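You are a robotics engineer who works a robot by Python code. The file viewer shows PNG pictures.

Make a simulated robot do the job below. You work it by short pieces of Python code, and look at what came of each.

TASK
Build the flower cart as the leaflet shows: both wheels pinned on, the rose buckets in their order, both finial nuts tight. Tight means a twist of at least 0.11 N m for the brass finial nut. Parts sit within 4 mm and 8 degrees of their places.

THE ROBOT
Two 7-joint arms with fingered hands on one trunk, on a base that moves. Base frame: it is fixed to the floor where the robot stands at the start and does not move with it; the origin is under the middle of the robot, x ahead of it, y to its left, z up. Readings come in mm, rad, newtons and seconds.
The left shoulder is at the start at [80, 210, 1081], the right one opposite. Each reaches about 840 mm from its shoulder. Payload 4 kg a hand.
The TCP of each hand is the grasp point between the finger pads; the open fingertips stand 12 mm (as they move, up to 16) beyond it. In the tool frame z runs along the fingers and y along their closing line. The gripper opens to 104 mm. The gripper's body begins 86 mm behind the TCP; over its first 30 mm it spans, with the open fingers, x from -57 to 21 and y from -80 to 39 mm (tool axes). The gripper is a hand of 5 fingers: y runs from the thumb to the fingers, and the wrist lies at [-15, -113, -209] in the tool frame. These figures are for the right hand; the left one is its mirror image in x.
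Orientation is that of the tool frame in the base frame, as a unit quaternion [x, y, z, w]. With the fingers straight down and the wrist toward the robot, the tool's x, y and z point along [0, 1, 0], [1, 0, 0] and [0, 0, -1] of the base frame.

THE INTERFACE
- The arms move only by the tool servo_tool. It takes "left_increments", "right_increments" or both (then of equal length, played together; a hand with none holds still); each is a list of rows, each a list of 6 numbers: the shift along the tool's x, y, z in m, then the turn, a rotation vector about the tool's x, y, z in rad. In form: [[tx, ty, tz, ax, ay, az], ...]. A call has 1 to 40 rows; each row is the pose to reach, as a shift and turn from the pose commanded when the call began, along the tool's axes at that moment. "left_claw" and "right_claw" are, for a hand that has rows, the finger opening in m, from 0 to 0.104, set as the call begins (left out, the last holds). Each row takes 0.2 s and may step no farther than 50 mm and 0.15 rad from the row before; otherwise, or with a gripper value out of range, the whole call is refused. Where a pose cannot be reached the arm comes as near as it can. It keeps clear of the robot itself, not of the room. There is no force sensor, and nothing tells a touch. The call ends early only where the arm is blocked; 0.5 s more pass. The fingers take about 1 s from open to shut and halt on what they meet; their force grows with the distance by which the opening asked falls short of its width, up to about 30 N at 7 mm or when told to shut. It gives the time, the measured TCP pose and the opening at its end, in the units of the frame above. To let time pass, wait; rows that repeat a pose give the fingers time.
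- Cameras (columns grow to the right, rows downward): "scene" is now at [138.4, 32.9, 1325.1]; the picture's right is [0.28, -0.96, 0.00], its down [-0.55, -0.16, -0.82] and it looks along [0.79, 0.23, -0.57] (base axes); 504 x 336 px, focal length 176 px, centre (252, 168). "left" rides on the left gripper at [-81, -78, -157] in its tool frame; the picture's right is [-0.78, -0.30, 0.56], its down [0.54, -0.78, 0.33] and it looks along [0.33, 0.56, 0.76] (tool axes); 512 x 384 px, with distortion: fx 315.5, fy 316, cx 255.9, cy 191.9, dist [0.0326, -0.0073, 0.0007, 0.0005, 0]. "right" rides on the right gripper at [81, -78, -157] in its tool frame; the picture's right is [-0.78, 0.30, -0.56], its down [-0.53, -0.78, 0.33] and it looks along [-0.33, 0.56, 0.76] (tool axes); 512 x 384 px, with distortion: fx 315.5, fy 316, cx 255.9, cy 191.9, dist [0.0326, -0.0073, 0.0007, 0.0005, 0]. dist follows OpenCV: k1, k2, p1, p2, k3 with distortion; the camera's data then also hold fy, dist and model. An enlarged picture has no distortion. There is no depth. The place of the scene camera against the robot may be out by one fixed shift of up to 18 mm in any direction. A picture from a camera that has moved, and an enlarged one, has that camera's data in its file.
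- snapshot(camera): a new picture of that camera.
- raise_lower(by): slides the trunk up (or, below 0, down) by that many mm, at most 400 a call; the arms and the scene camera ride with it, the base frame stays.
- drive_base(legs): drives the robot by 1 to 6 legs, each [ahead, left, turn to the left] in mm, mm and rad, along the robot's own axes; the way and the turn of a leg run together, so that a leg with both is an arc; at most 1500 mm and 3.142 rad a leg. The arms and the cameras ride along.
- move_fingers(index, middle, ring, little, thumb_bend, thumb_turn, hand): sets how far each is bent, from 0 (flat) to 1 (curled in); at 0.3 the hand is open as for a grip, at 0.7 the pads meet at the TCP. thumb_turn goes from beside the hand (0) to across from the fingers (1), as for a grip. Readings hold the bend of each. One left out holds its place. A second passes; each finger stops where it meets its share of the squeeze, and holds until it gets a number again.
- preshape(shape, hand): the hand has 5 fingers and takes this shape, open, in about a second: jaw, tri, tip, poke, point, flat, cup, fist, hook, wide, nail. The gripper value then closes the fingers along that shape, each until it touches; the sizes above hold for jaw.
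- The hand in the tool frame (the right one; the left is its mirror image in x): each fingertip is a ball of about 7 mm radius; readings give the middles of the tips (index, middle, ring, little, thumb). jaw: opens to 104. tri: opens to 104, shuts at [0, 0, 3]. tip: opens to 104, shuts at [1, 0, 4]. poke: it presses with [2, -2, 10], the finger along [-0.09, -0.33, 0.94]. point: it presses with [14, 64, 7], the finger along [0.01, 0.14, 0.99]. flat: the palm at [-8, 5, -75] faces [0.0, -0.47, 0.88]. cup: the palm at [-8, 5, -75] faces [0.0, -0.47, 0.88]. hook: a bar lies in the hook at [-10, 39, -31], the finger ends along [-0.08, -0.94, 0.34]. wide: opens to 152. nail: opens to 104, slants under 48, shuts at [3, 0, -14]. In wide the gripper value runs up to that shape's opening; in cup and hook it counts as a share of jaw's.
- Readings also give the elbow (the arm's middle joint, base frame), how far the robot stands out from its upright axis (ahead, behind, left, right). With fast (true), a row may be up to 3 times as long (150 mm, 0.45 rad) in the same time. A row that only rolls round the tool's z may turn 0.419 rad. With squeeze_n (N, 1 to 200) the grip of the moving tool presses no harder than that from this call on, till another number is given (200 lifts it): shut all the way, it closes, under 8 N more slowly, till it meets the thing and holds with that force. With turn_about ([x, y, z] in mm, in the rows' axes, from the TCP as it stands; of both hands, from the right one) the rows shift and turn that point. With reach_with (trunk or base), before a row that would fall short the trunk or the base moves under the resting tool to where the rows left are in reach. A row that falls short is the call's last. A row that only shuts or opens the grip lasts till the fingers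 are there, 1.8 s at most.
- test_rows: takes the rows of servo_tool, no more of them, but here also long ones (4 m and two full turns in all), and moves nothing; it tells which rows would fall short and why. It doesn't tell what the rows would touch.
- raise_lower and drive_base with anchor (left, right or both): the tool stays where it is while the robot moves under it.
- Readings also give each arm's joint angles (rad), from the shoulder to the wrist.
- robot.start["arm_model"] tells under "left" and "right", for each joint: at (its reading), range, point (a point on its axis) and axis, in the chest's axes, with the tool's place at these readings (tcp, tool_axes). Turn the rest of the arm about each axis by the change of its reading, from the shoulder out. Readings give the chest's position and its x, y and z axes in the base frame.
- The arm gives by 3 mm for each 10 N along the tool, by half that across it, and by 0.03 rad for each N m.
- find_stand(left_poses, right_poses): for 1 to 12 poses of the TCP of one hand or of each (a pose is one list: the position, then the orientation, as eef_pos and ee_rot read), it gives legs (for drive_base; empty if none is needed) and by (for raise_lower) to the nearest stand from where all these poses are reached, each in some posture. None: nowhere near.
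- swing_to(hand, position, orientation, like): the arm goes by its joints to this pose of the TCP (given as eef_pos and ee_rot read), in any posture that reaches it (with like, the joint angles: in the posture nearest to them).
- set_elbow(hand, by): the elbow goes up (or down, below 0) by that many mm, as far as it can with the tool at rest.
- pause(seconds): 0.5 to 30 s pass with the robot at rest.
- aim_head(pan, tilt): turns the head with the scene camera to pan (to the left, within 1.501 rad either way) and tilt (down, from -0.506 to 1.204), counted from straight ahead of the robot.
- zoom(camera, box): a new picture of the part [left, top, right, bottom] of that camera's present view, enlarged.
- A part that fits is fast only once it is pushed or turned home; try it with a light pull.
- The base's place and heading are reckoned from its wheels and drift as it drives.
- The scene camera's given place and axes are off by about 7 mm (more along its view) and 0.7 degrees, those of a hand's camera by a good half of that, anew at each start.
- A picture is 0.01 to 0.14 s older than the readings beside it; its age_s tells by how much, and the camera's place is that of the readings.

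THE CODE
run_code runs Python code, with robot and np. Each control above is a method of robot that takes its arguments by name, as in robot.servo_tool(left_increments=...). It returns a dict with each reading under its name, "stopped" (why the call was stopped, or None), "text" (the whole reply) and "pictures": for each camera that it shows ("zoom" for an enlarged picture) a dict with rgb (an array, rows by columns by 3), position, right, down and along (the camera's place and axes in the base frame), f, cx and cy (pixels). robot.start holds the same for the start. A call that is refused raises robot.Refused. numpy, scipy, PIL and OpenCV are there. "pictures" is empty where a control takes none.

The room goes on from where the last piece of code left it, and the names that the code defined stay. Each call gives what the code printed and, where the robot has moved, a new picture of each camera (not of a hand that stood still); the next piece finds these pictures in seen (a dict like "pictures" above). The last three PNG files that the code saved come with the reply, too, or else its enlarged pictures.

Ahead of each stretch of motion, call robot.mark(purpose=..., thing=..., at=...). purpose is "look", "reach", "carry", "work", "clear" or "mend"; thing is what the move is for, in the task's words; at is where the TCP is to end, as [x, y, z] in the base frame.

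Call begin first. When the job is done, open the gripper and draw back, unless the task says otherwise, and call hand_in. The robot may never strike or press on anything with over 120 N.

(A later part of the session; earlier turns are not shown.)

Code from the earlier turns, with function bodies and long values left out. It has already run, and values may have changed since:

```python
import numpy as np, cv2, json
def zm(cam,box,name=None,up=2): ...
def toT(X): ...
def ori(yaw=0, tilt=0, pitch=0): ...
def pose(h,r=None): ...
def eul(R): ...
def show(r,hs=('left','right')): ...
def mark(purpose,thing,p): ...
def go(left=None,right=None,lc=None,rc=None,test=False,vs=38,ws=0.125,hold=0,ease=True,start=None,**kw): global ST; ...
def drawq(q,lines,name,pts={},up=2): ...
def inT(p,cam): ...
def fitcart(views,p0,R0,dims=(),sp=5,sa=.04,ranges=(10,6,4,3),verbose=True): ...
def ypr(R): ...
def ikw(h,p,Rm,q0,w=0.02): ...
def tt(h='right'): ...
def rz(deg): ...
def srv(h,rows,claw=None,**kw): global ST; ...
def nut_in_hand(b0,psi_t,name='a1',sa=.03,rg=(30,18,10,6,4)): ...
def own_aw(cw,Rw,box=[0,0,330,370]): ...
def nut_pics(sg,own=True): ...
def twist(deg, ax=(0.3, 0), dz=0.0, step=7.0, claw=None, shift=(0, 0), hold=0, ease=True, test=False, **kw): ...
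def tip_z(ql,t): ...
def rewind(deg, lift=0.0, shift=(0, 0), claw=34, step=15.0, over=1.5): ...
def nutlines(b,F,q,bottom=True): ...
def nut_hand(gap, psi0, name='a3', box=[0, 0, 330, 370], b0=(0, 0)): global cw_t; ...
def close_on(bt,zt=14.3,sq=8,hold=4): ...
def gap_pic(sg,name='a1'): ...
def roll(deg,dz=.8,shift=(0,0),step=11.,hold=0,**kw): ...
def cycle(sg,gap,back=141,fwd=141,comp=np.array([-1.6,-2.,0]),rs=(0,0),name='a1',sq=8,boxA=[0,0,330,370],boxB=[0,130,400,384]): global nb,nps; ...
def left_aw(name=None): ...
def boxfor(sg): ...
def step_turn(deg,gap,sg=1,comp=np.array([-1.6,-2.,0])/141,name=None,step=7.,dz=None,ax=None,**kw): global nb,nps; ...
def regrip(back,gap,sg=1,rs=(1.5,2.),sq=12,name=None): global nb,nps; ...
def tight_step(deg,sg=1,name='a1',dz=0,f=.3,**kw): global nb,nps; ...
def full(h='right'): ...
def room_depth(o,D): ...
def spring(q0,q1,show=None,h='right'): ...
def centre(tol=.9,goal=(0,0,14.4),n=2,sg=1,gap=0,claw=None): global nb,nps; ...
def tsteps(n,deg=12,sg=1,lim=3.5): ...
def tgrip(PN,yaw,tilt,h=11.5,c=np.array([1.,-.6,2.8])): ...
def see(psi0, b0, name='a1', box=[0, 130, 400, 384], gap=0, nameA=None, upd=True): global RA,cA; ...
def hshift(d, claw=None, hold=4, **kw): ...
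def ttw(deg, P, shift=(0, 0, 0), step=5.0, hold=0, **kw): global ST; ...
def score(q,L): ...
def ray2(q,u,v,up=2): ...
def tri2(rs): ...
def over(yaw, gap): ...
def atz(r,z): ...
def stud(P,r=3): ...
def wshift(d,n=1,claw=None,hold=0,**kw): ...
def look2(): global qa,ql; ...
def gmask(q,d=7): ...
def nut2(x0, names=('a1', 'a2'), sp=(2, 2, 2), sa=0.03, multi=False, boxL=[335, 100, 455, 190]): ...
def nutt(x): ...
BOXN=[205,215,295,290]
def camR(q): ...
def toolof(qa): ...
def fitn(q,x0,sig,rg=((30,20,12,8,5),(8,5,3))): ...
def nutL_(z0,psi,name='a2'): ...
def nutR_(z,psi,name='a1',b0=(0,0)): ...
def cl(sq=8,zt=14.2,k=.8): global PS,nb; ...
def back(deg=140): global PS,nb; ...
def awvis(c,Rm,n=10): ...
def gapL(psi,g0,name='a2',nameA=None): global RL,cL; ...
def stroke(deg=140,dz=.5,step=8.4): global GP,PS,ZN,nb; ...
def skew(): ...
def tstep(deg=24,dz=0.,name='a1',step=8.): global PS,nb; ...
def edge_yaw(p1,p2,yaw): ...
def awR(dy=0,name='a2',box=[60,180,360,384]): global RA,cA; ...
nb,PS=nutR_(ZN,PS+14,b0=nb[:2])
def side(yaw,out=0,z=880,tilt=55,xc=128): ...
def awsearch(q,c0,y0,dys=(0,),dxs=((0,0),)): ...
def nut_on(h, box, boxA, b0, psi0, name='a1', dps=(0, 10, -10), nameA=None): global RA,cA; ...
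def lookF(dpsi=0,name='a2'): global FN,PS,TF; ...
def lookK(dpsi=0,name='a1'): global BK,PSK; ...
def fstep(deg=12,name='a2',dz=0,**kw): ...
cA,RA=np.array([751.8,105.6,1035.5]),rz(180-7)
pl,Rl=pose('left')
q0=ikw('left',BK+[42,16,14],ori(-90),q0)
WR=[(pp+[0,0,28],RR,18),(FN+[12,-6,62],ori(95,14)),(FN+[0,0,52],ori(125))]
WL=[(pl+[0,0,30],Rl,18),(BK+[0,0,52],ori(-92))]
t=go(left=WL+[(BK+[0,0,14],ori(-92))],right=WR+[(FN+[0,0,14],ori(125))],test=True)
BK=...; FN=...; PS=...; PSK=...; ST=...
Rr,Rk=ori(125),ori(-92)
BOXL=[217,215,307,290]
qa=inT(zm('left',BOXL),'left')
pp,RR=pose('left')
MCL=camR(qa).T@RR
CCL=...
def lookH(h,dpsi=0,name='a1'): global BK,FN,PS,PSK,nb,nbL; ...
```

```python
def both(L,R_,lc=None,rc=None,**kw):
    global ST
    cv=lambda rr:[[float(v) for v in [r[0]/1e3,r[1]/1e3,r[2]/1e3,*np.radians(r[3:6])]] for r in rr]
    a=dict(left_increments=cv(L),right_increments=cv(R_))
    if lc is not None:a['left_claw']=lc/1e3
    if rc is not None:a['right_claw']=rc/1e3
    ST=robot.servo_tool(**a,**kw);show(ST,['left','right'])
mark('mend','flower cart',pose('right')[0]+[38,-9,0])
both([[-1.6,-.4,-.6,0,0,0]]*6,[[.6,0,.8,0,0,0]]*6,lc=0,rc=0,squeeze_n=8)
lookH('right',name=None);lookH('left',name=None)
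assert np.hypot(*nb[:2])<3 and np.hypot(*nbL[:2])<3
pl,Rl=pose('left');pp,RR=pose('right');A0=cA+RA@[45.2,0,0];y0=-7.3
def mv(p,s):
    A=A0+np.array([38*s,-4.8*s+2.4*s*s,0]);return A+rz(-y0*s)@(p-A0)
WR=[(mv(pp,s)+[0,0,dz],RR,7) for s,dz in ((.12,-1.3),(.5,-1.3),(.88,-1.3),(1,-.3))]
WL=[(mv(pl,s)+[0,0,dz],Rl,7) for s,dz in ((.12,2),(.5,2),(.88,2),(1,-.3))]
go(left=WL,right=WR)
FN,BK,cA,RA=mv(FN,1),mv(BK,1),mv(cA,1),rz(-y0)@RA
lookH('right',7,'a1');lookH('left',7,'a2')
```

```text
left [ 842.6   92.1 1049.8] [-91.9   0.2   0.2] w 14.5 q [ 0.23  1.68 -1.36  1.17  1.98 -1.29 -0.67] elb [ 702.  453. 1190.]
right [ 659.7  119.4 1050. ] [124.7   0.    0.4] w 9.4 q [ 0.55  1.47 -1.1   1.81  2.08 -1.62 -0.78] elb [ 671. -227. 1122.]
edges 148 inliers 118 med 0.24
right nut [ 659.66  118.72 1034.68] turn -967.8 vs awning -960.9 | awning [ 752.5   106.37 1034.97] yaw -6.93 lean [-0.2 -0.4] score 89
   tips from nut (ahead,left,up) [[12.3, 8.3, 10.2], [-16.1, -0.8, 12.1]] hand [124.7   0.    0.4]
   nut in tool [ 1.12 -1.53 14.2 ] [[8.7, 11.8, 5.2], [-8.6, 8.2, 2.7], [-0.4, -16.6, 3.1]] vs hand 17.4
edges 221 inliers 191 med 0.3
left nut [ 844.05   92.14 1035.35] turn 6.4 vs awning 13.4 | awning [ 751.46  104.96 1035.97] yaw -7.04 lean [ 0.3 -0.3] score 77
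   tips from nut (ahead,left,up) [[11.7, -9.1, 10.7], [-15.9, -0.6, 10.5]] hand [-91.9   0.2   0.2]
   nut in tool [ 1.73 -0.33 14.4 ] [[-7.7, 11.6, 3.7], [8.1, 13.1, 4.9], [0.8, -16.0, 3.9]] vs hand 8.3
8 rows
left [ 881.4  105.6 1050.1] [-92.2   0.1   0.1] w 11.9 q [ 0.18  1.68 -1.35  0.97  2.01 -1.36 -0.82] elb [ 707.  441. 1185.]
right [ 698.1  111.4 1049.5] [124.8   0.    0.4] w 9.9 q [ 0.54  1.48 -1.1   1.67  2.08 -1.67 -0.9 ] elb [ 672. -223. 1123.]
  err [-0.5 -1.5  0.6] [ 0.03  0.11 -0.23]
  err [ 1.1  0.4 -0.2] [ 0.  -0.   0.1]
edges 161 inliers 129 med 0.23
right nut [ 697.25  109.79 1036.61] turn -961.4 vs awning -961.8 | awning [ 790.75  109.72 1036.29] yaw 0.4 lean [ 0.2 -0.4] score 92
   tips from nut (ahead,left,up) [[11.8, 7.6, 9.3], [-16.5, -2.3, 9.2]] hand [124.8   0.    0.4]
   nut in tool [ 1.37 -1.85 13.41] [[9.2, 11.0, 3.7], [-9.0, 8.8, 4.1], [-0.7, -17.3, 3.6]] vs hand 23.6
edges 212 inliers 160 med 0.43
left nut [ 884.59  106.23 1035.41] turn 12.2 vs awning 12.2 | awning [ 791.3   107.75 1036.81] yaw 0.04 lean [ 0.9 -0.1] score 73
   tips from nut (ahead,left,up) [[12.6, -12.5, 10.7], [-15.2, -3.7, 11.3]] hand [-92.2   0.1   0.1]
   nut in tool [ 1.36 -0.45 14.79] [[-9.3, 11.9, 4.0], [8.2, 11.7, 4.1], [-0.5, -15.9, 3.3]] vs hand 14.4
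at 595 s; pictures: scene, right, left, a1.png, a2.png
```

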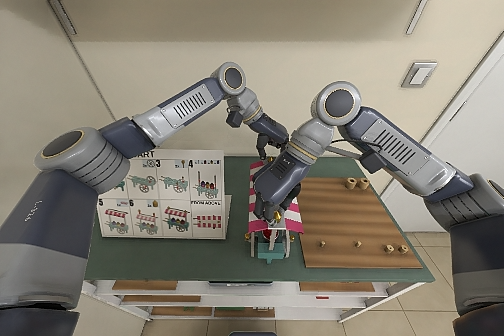

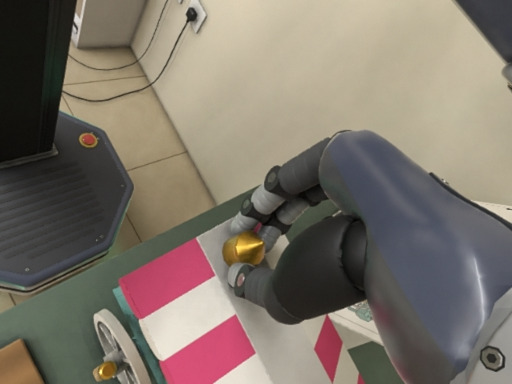

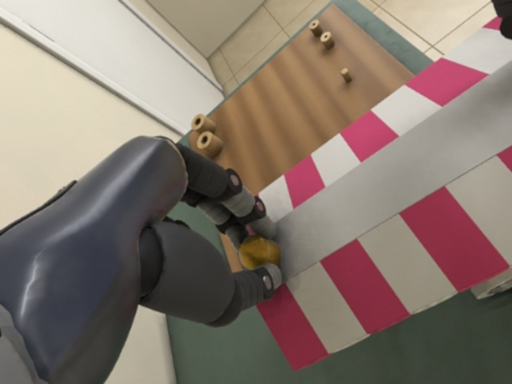

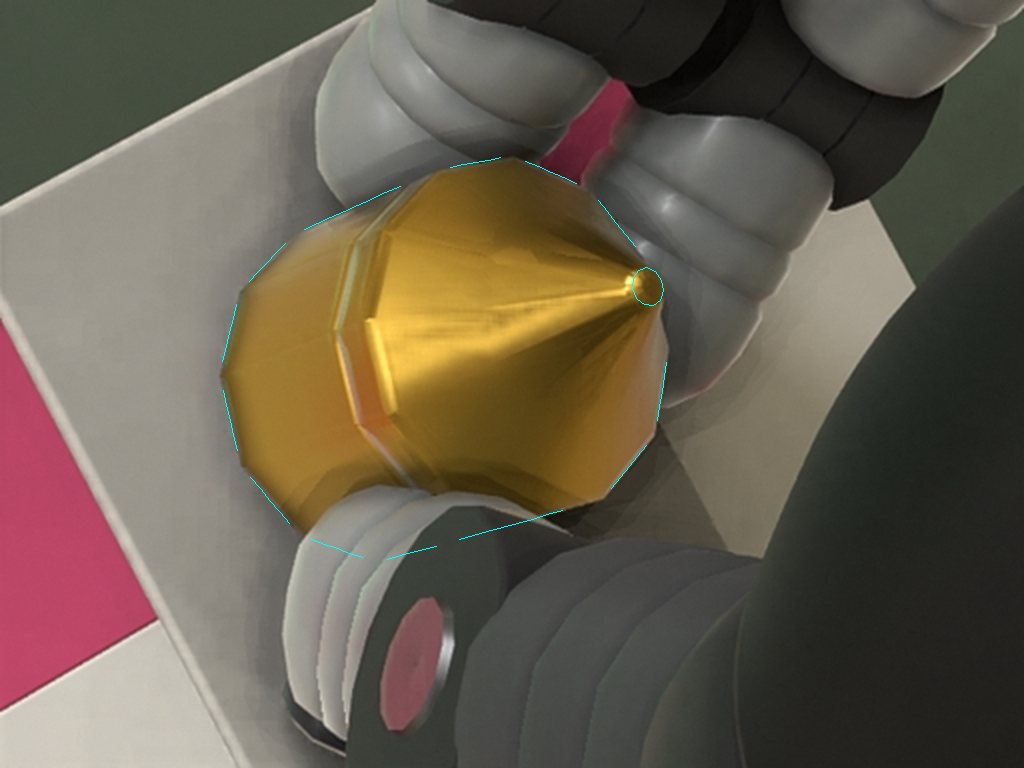

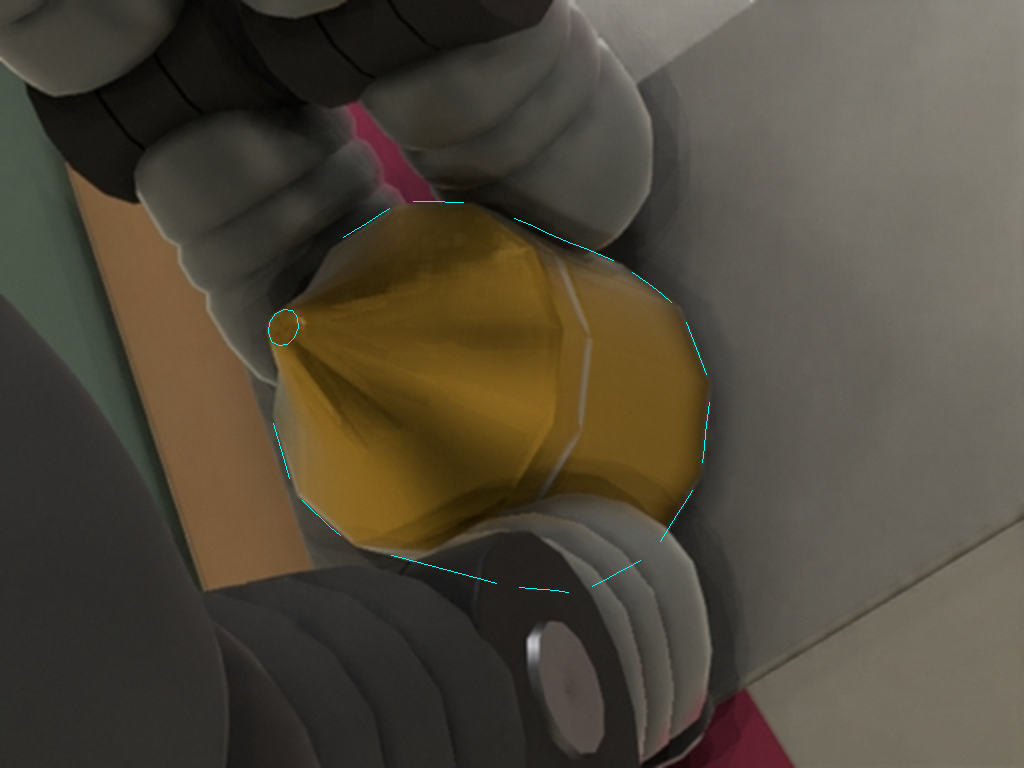

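```python
mark('work','front brass finial nut',pose('right')[0])
both([[0,0,0,0,0,0],[0,0,1.5,0,0,0],[0,0,3,0,0,0],[0,0,4.5,0,0,0],[0,0,4.5,0,0,0]],[[0]*6,[0]*6,[1.,-.6,-.5,0,0,-4],[2.,-1.2,-1,0,0,-9],[2.,-1.2,-.6,0,0,-9]],rc=30)
lookH('right',0,'a1');lookH('left',0,'a2')
```

```text
left [ 881.6  107.1 1050. ] [-92.2   0.1   0.2] w 12.0 q [ 0.18  1.68 -1.35  0.98  2.   -1.36 -0.82] elb [ 705.  439. 1185.]
right [ 696.   109.6 1049.3] [134.1  -0.4   0. ] w 30.5 q [ 0.49  1.48 -1.1   1.62  2.1  -1.76 -1.03] elb [ 678. -209. 1122.]
edges 157 inliers 123 med 0.26
right nut [ 695.71  113.23 1035.84] turn -963.4 vs awning -962.6 | awning [ 789.34  111.06 1035.6 ] yaw -0.82 lean [0.1 0.7] score 105
   tips from nut (ahead,left,up) [[19.0, 9.8, 10.4], [-25.7, 1.4, 10.6]] hand [134.1  -0.4   0. ]
   nut in tool [-2.72  2.21 13.41] [[7.5, 21.8, 3.0], [-9.2, 21.8, 5.0], [-0.9, -22.9, 2.9]] vs hand 12.4
edges 212 inliers 176 med 0.28
left nut [ 883.14  106.23 1036.03] turn 15.3 vs awning 16.3 | awning [ 789.89  109.48 1037.12] yaw -1.01 lean [0.7 1. ] score 71
   tips from nut (ahead,left,up) [[10.9, -11.1, 10.1], [-17.3, -0.9, 10.5]] hand [-92.2   0.1   0.2]
   nut in tool [ 1.47 -0.38 13.73] [[-9.5, 11.7, 3.9], [8.1, 12.4, 3.1], [0.7, -16.5, 3.4]] vs hand 17.5
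at 598 s; pictures: scene, right, a1.png, a2.png
```

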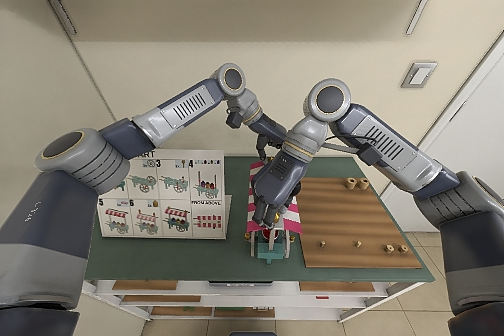

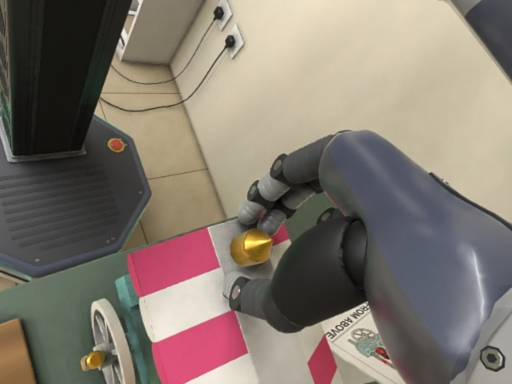

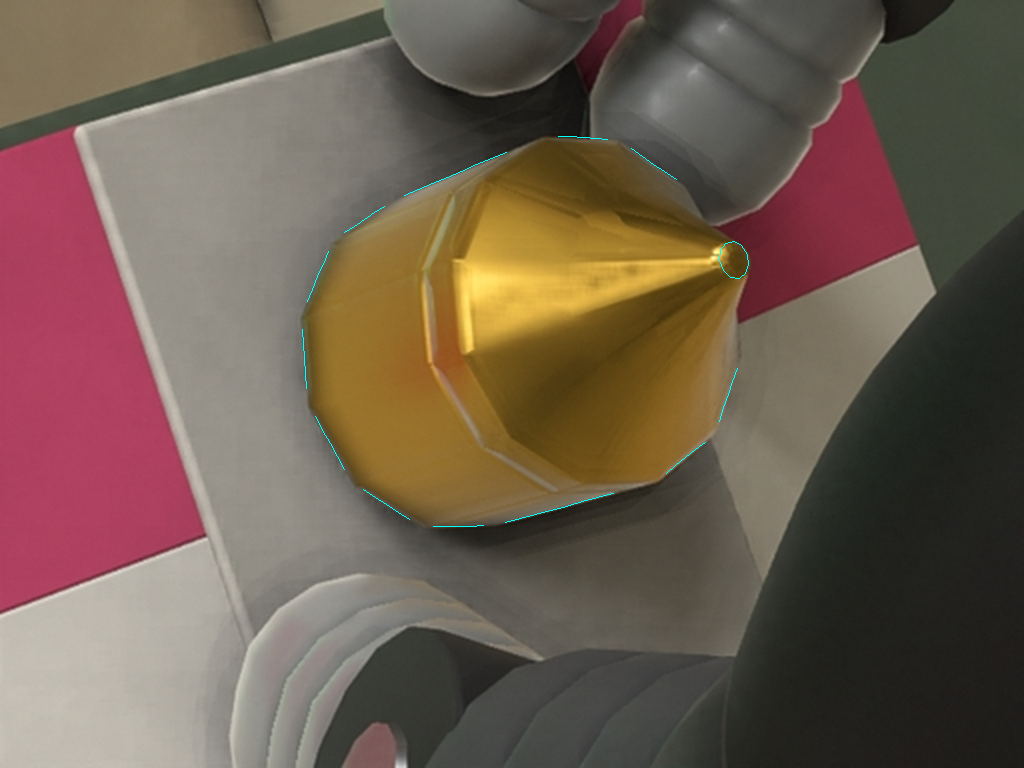

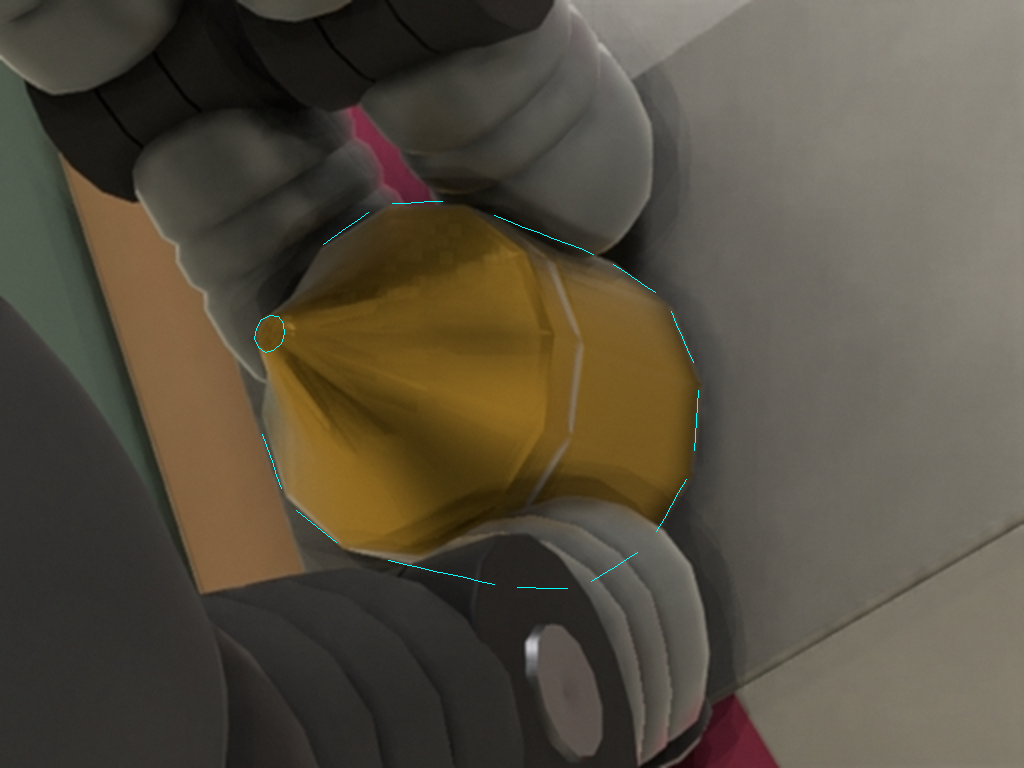

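```python
srv('right',[[-1.8,2.2,-.5,0,0,0]]*9,claw=0,squeeze_n=22)
lookH('right',0,'a1')
```

```text
right [ 696.6  112.7 1049.6] [134.   -0.3  -0.1] w 10.5 stopped None
edges 158 inliers 122 med 0.32
right nut [ 695.72  114.98 1037.18] turn -963.5 vs awning -962.3 | awning [ 789.14  112.38 1037.03] yaw -1.17 lean [0.1 1. ] score 86
   tips from nut (ahead,left,up) [[8.4, 10.5, 9.1], [-15.8, -0.1, 9.3]] hand [134.   -0.3  -0.1]
   nut in tool [-2.17  0.9  13.31] [[9.6, 10.6, 3.2], [-9.9, 11.4, 3.7], [-1.0, -13.6, 3.2]] vs hand 12.5
at 600 s; pictures: scene, right, a1.png
```

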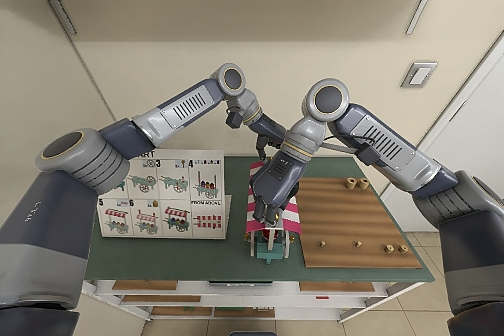

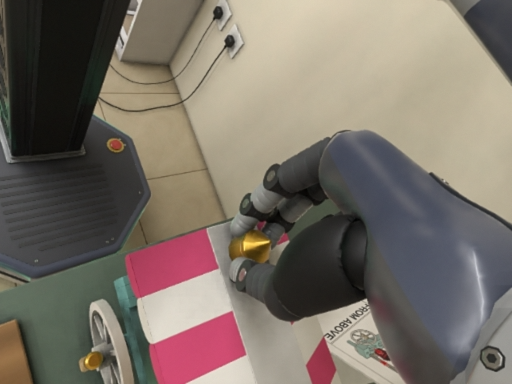

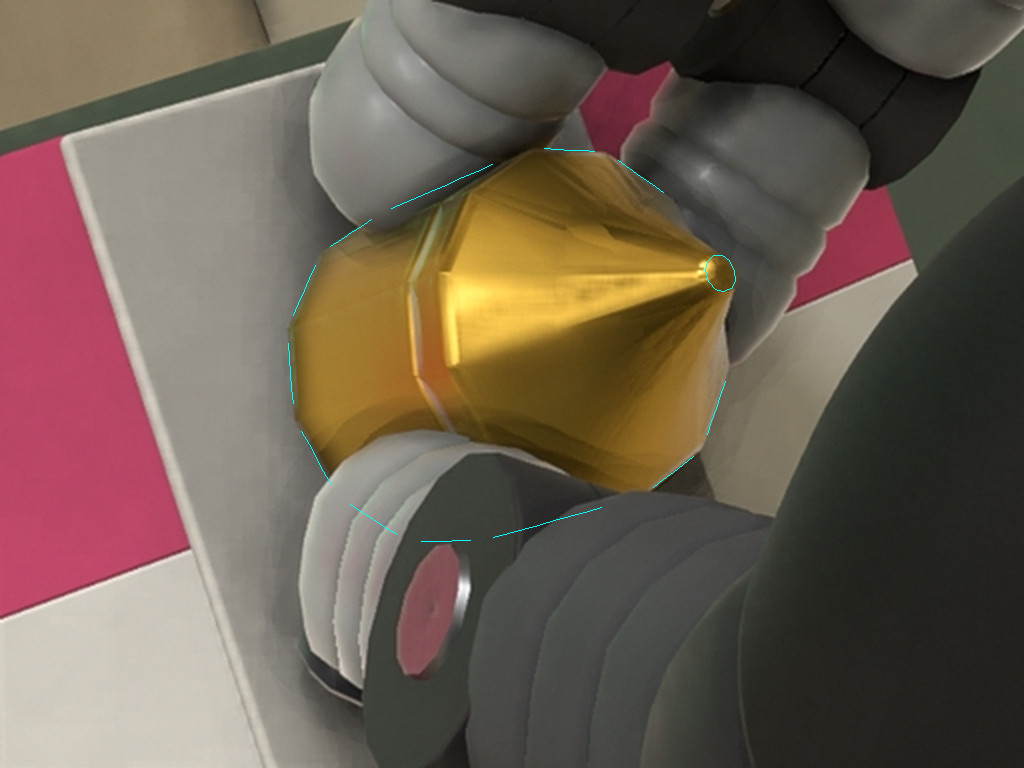

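```python
GL=[]
def ayaw():return np.degrees(np.arctan2(-RA[1,0],-RA[0,0]))
def gstep(deg=10,name='a1',**kw):
    a0=PS-ayaw();twist(deg,ax=np.clip(nb[:2],-2,2),step=5,ease=False,**kw);lookH('right',-deg/2,name);adv=a0-(PS-ayaw())
    GL.append((deg,round(adv,1),round(PS-ayaw(),1),round(ayaw(),1),skew(),nb.round(1).tolist()));print('ADV',round(adv,1),'of',deg,'skew',skew());return adv
for k in range(3):
    gstep(10,'a%d'%(k+1))
    if not -3.3<nb[0]<2.4 or ayaw()<-4:break
print(GL)
```

```text
right [ 696.3  113.  1050.1] [123.8  -0.3   0.1] w 10.0 stopped None
edges 163 inliers 126 med 0.32
right nut [ 697.3   115.01 1036.51] turn -963.7 vs awning -962.1 | awning [ 790.63  111.5  1036.4 ] yaw -1.6 lean [0.1 0.9] score 79
   tips from nut (ahead,left,up) [[9.5, 11.6, 10.4], [-13.8, -0.4, 11.4]] hand [123.8  -0.3   0.1]
   nut in tool [-3.44  1.36 13.9 ] [[9.6, 10.6, 3.2], [-9.3, 11.8, 3.7], [-2.4, -12.7, 2.2]] vs hand 22.4
ADV -0.2 of 10 skew 2.5
[(10, np.float64(-0.2), np.float64(-962.1), np.float64(-1.6), np.float64(2.5), [-3.4, 1.4, 13.9])]
at 600 s; pictures: scene, right, a1.png
```

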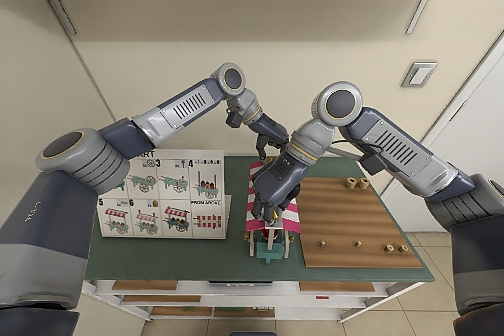

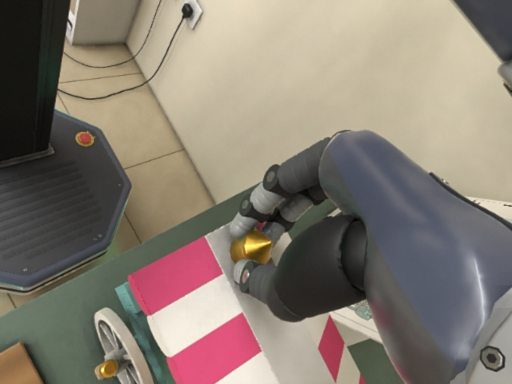

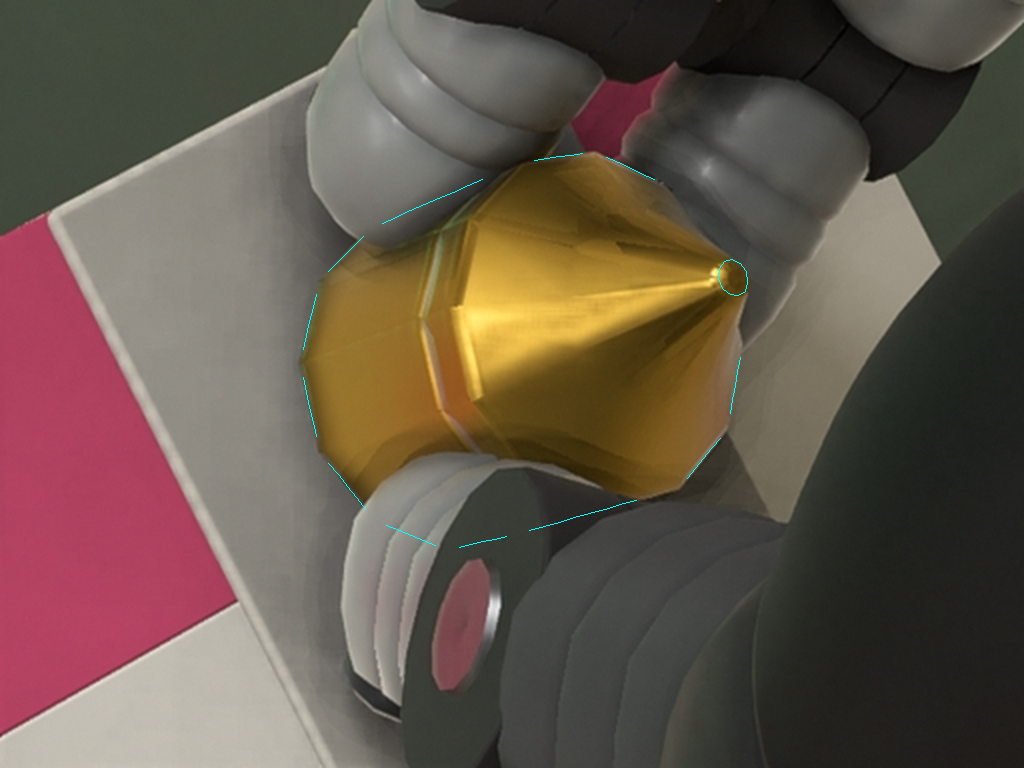

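```python
def cage():
    T=np.array(tt())[:,:2]-nb[:2];a=np.sort(np.degrees(np.arctan2(T[:,1],T[:,0]))%360);g=np.diff(np.r_[a,a[0]+360]);print('cage',a.round(),'widest',g.max().round(),'dist',np.linalg.norm(T,axis=1).round(1));return g.max()
cage()
for k in range(2):
    gstep(9,'a%d'%(k+1))
    if cage()>165 or ayaw()<-4:break
print(GL)
```

```text
cage [ 35. 119. 274.] widest 155.0 dist [16.  12.  14.1]
right [ 694.3  111.4 1050. ] [115.4  -0.    0.4] w 10.4 stopped None
edges 164 inliers 125 med 0.37
right nut [ 698.03  115.75 1037.88] turn -965.0 vs awning -963.2 | awning [ 790.94  111.95 1037.49] yaw -1.82 lean [0.3 1. ] score 85
   tips from nut (ahead,left,up) [[6.5, 14.0, 8.8], [-15.7, -0.1, 9.5]] hand [115.4  -0.    0.4]
   nut in tool [-4.3   1.48 13.09] [[8.8, 8.8, 3.4], [-11.9, 13.0, 4.4], [-5.3, -13.4, 2.5]] vs hand 29.7
ADV 1.1 of 9 skew 3.8
cage [ 29. 123. 266.] widest 143.0 dist [15.  13.8 14.9]
right [ 692.4  112.3 1050.7] [105.9   0.4   0.3] w 8.6 stopped None
edges 158 inliers 127 med 0.43
right nut [ 694.88  115.65 1037.77] turn -963.3 vs awning -965.5 | awning [ 788.87  104.34 1037.12] yaw 2.22 lean [0.5 0.8] score 48
   tips from nut (ahead,left,up) [[3.0, 10.2, 11.8], [0.4, 14.9, 15.9]] hand [105.9   0.4   0.3]
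   nut in tool [-2.59  0.67 11.1 ] [[6.9, 5.6, 1.2], [-9.8, -0.4, -2.5], [11.6, 3.0, -2.9]] vs hand 10.8
ADV 2.3 of 9 skew -13.0
cage [  9.  27. 188.] widest 181.0 dist [10.7  7.3 14.4]
[(10, np.float64(-0.2), np.float64(-962.1), np.float64(-1.6), np.float64(2.5), [-3.4, 1.4, 13.9]), (9, np.float64(1.1), np.float64(-963.2), np.float64(-1.8), np.float64(3.8), [-4.3, 1.5, 13.1]), (9, np.float64(2.3), np.float64(-965.5), np.float64(2.2), np.float64(-13.0), [-2.6, 0.7, 11.1])]
at 602 s; pictures: scene, right, a1.png, a2.png
```

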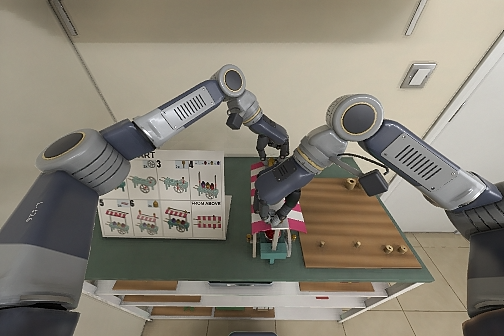

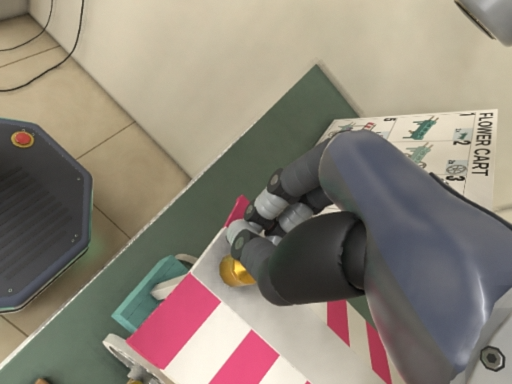

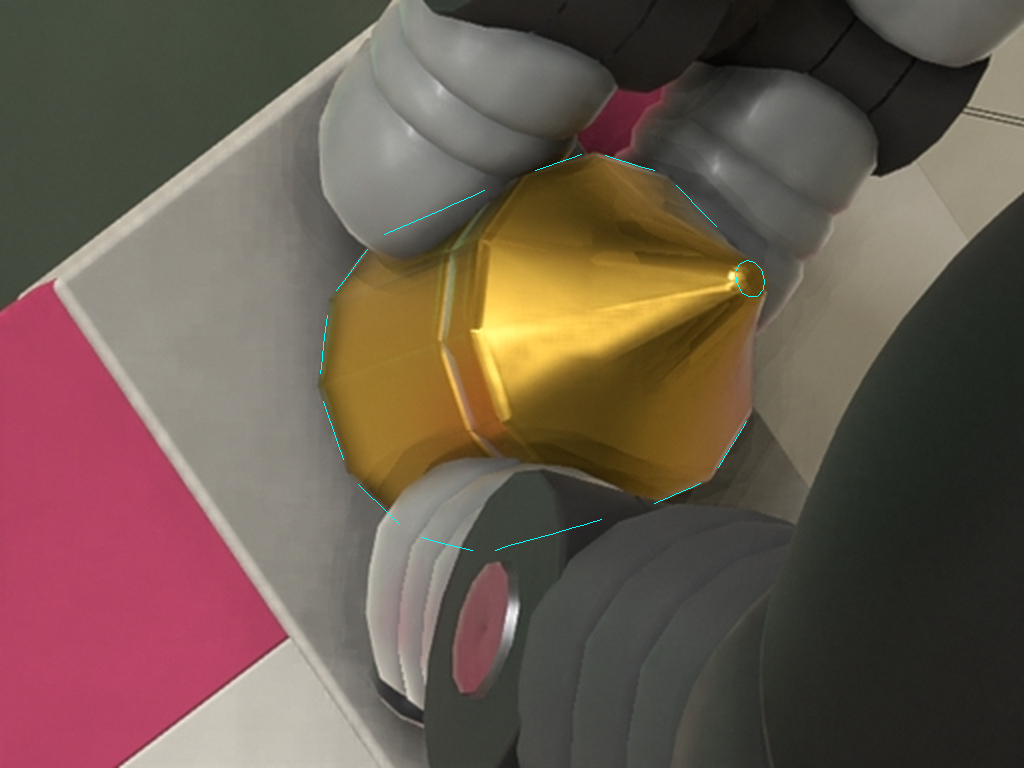

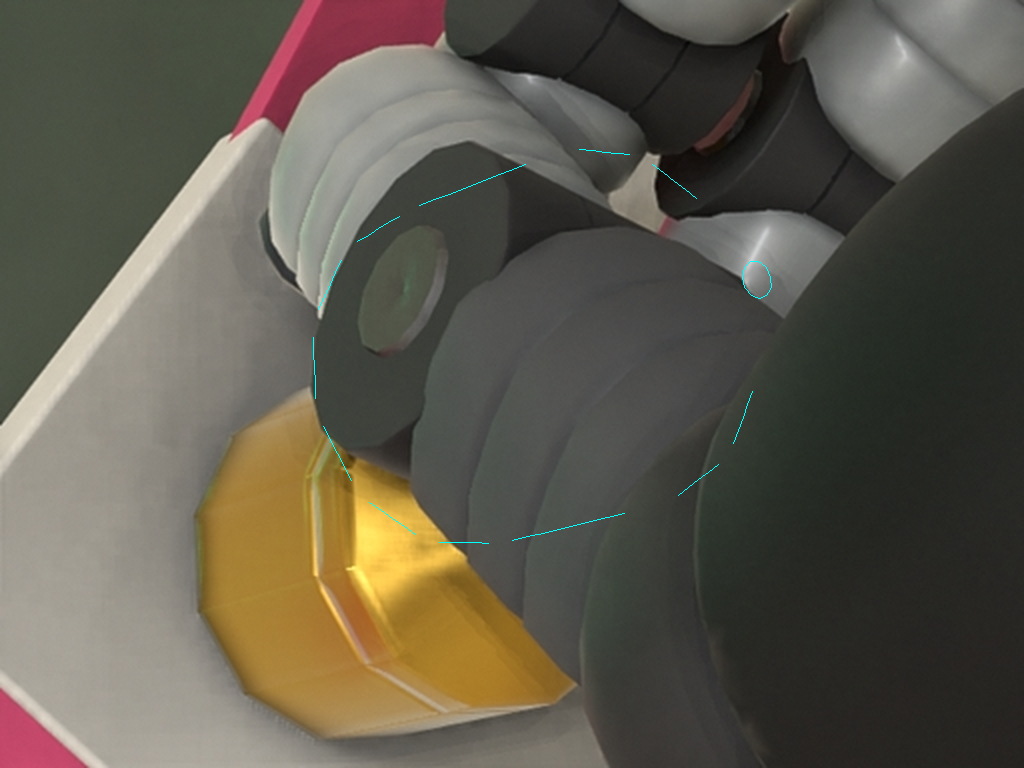

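```python
qs=inT(zm('scene',[232,170,322,275],'a1'),'scene')
qb=inT(zm('left',[230,60,512,370],'a2'),'left');c,Rm=awsearch(qb,np.array([789,105,1036.]),2.2,(0,-2))
qr=inT(zm('right',[100,170,380,384],'a3'),'right');c,Rm=awsearch(qr,np.array([789,105,1036.]),2.2,(0,-2))
print(tt(),tt('left'),ST['right_bend'],pose('left')[0])
```

```text
awning [ 791.29  103.59 1036.59] [-0.42  0.35  2.11] score 68 front [ 697.96  100.14 1037.17] back [ 884.63  107.03 1036.01]
awning [ 788.95  104.43 1036.92] [-0.73  0.6   2.27] score 40 front [ 695.63  100.73 1037.93] back [ 882.28  108.13 1035.91]
[[6.9, 5.6, 1.2], [-9.8, -0.4, -2.5], [11.6, 3.0, -2.9]] [[-8.7, 12.6, 3.9], [7.8, 12.1, 3.6], [0.4, -16.1, 3.0]] [0.71, 0.74, 1.0, 1.0, 0.73, 0.97] [ 881.94  107.46 1049.4 ]
at 602 s; pictures: a1.png, a2.png, a3.png
```

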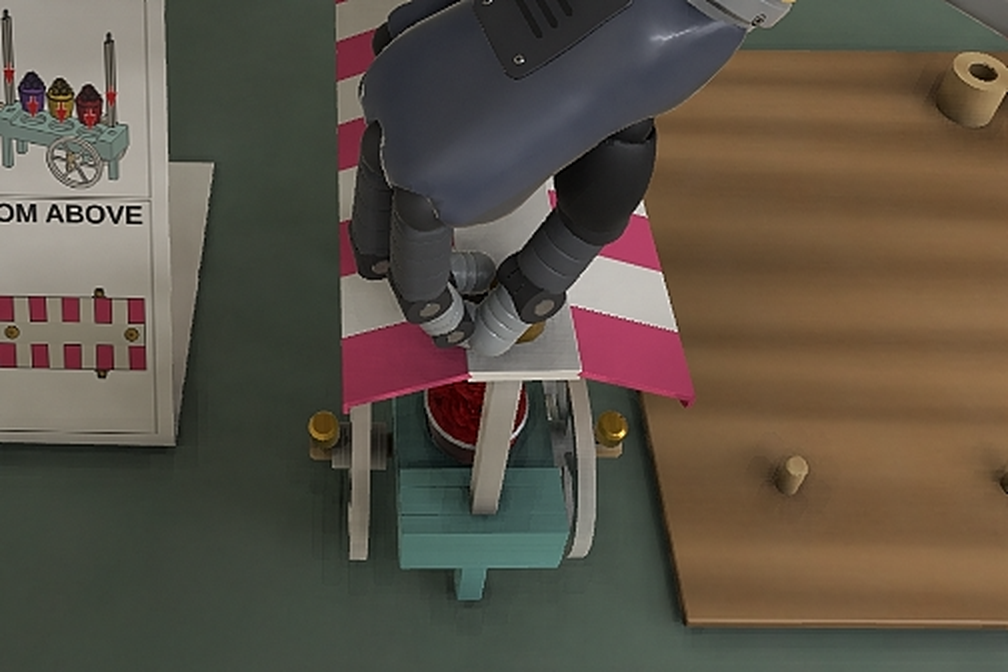

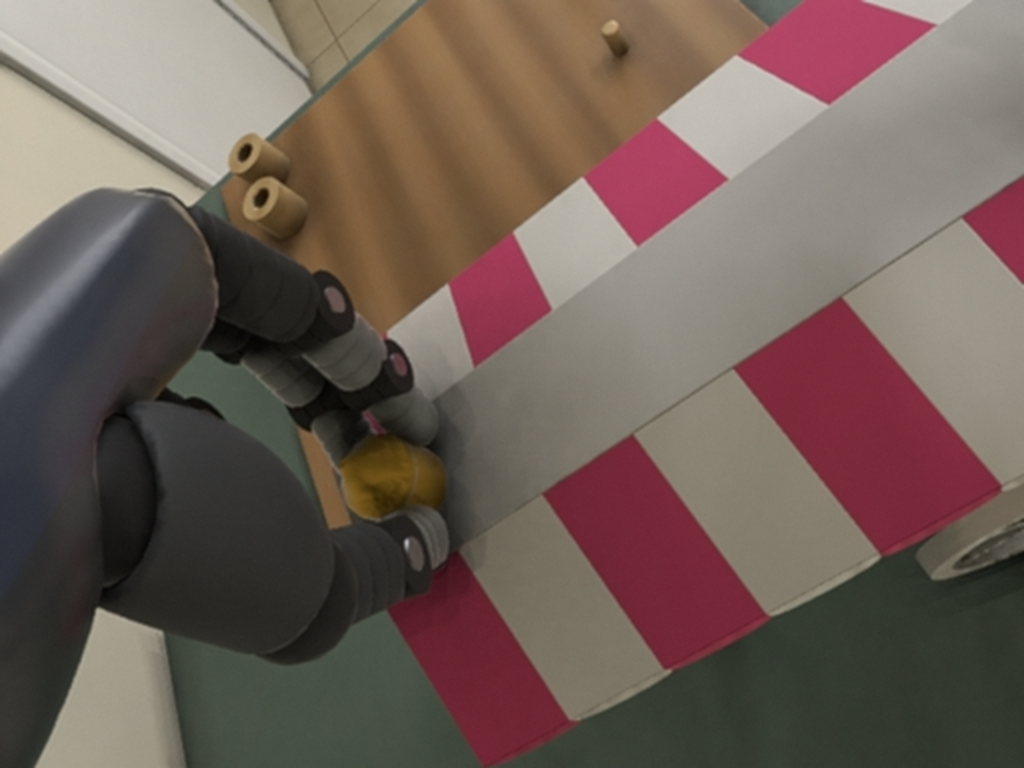

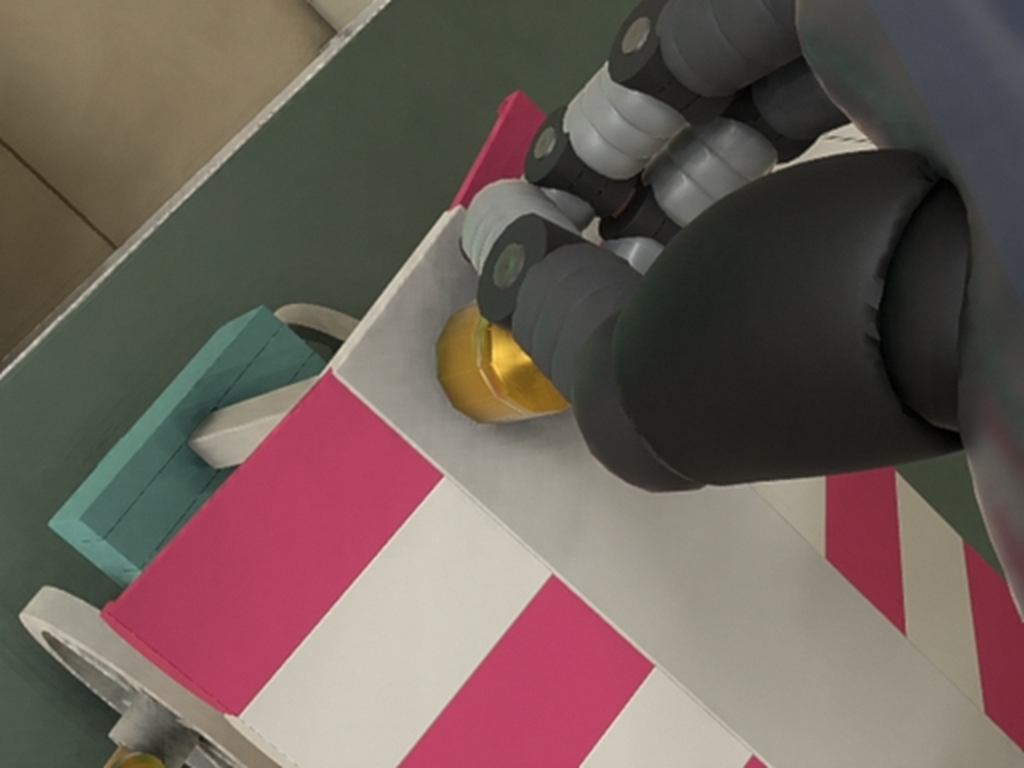

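```python
mark('mend','front brass finial nut',pose('right')[0]+[0,0,42])
srv('right',[[0]*6,[1,0,-2,0,0,0],[3,0,-6,0,0,0],[4,0,-12,0,0,0],[4,0,-20,0,0,0],[4,0,-30,0,0,0],[3,0,-40,0,0,0]],claw=0,squeeze_n=2);print(tt())
qs=inT(zm('scene',[232,170,322,275],'a1'),'scene')
qb=inT(zm('left',[230,60,512,370]),'left');cA,RA=awsearch(qb,np.array([790,108,1036.]),0,(0,-2,2))
qr=inT(zm('right',[80,170,360,384],'a3'),'right');c,Rm=awsearch(qr,cA,ayaw())
lookH('left',0,'a2')
```

```text
right [ 690.7  112.9 1090.9] [105.9   0.2   0.2] w 0.2 stopped None
[[9.1, 4.5, 4.3], [-9.4, 2.1, 3.2], [2.5, -5.0, 2.1]]
awning [ 790.55  100.58 1036.28] [-0.24  0.29  3.9 ] score 66 front [ 697.37   94.23 1036.77] back [ 883.73  106.93 1035.79]
awning [ 788.96  101.95 1037.38] [-0.66  0.51  3.93] score 53 front [ 695.78   95.55 1038.26] back [ 882.13  108.34 1036.51]
edges 200 inliers 168 med 0.27
left nut [ 883.96  105.73 1035.57] turn 19.0 vs awning 15.1 | awning [ 790.55  100.56 1036.29] yaw 3.87 lean [0.4 0.2] score 78
   tips from nut (ahead,left,up) [[11.5, -12.4, 10.6], [-17.3, -3.3, 11.3]] hand [-92.3   0.1   0.4]
   nut in tool [ 2.06  0.41 14.23] [[-8.7, 12.6, 3.9], [9.0, 11.7, 4.3], [0.4, -16.1, 3.0]] vs hand 21.2
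at 604 s; pictures: scene, right, a1.png, a3.png, a2.png
```

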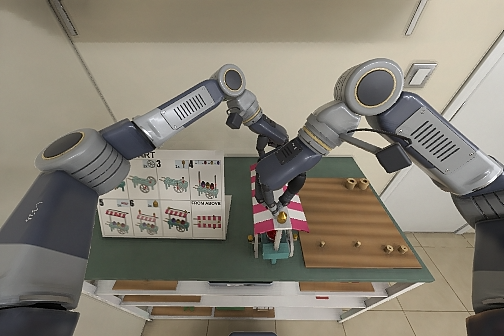

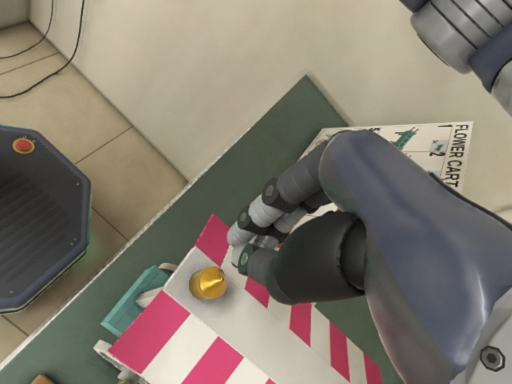

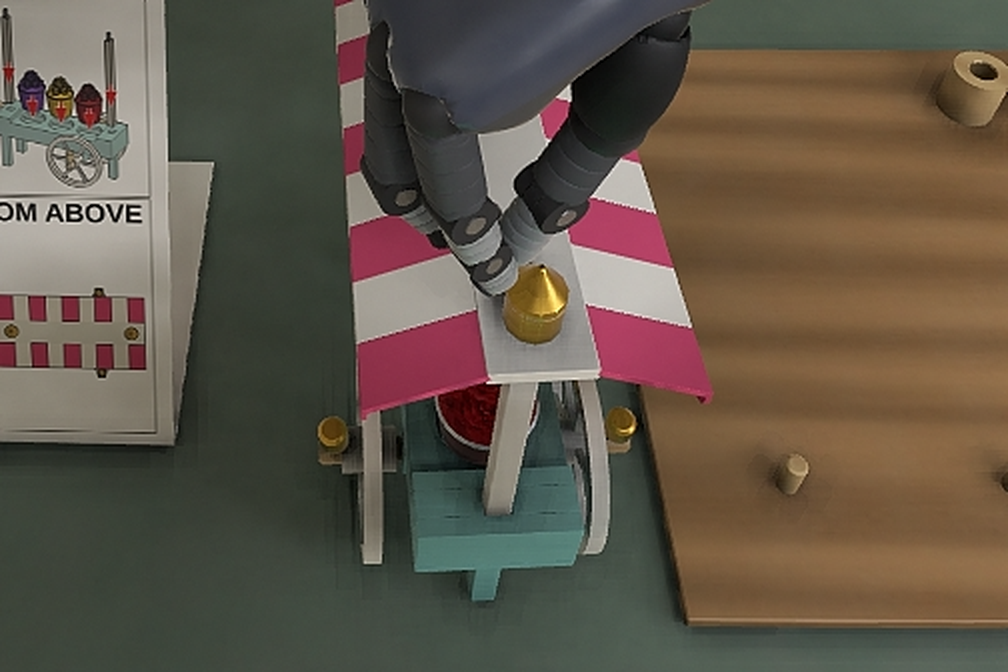

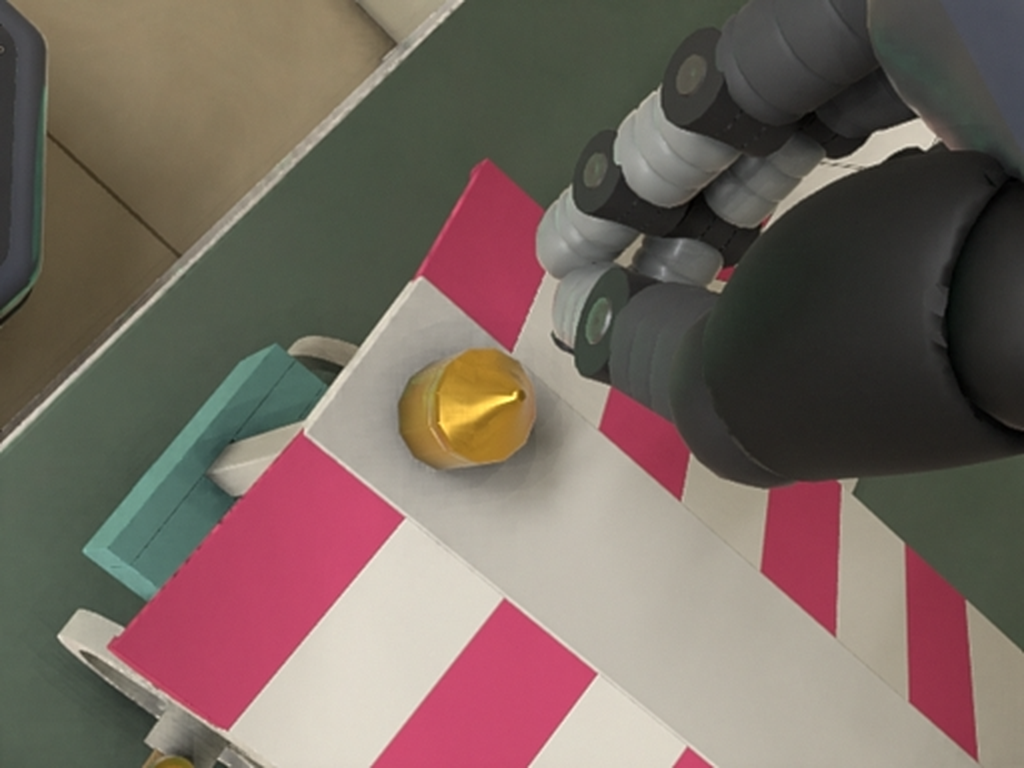

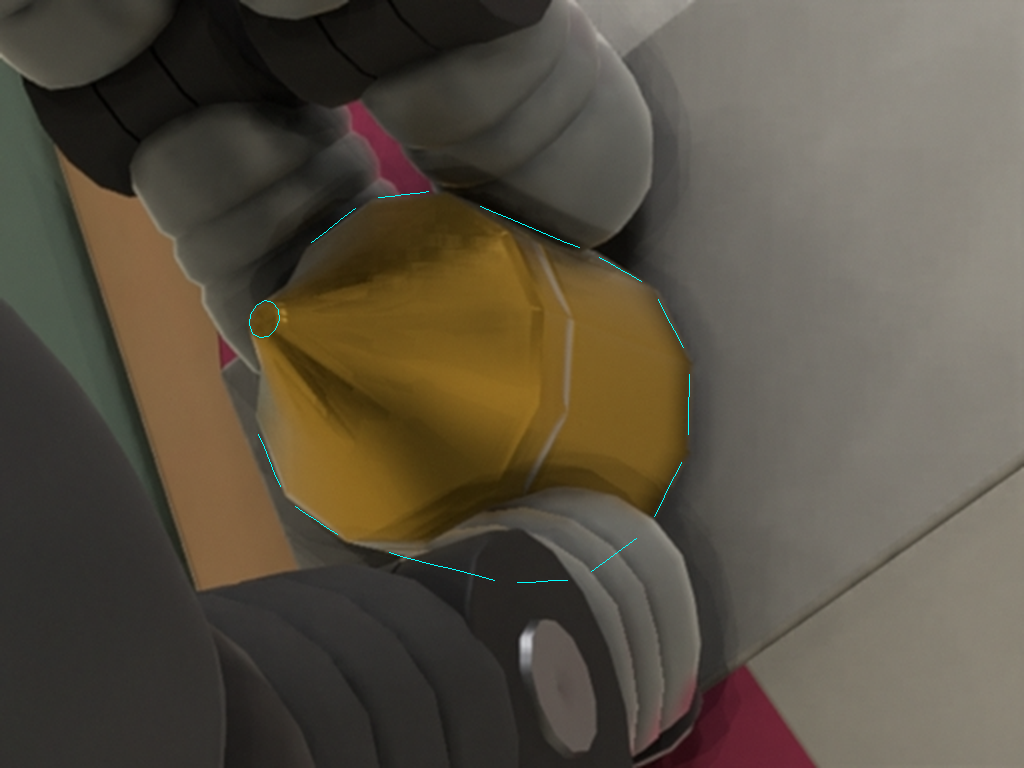

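```python
FN,PS=nut_on('right',[168,253,248,313],[80,170,360,384],cA+RA@[93.4,-1,0],-962.5+3.9,'a1')
q2=inT(zm('scene',[238,222,306,273]),'scene');cB,RB,_D,cv=fitcart([q2],np.array([790,102,894.]),rz(3.9),sp=4,sa=.02,ranges=(20,12,8,5,3));print(cB,ypr(RB));drawq(q2,cv(q2),'a2')
c,Rm=awsearch(qs,cA,3.9);print('awning in cart',RB.T@(c-cB))
```

```text
edges 216 inliers 177 med 0.28
right nut [ 696.9    97.23 1035.23] turn -960.4 vs awning -964.3 | awning [ 788.92  101.93 1037.45] yaw 3.93 lean [0.5 0.7] score 110
   tips from nut (ahead,left,up) [[21.3, 10.8, 51.4], [11.8, 4.2, 53.6]] hand [105.9   0.2   0.2]
edges 229 inliers 167 med 0.49
[788.64  99.94 895.46] [ 2.77  0.26 -1.04]
awning [ 788.98  101.38 1036.57] [-0.02 -0.81  3.8 ] score 65 front [ 695.8    95.18 1035.25] back [ 882.17  107.57 1037.89]
awning in cart [ -0.23  -1.13 141.11]
at 604 s; pictures: a1.png, a2.png
```

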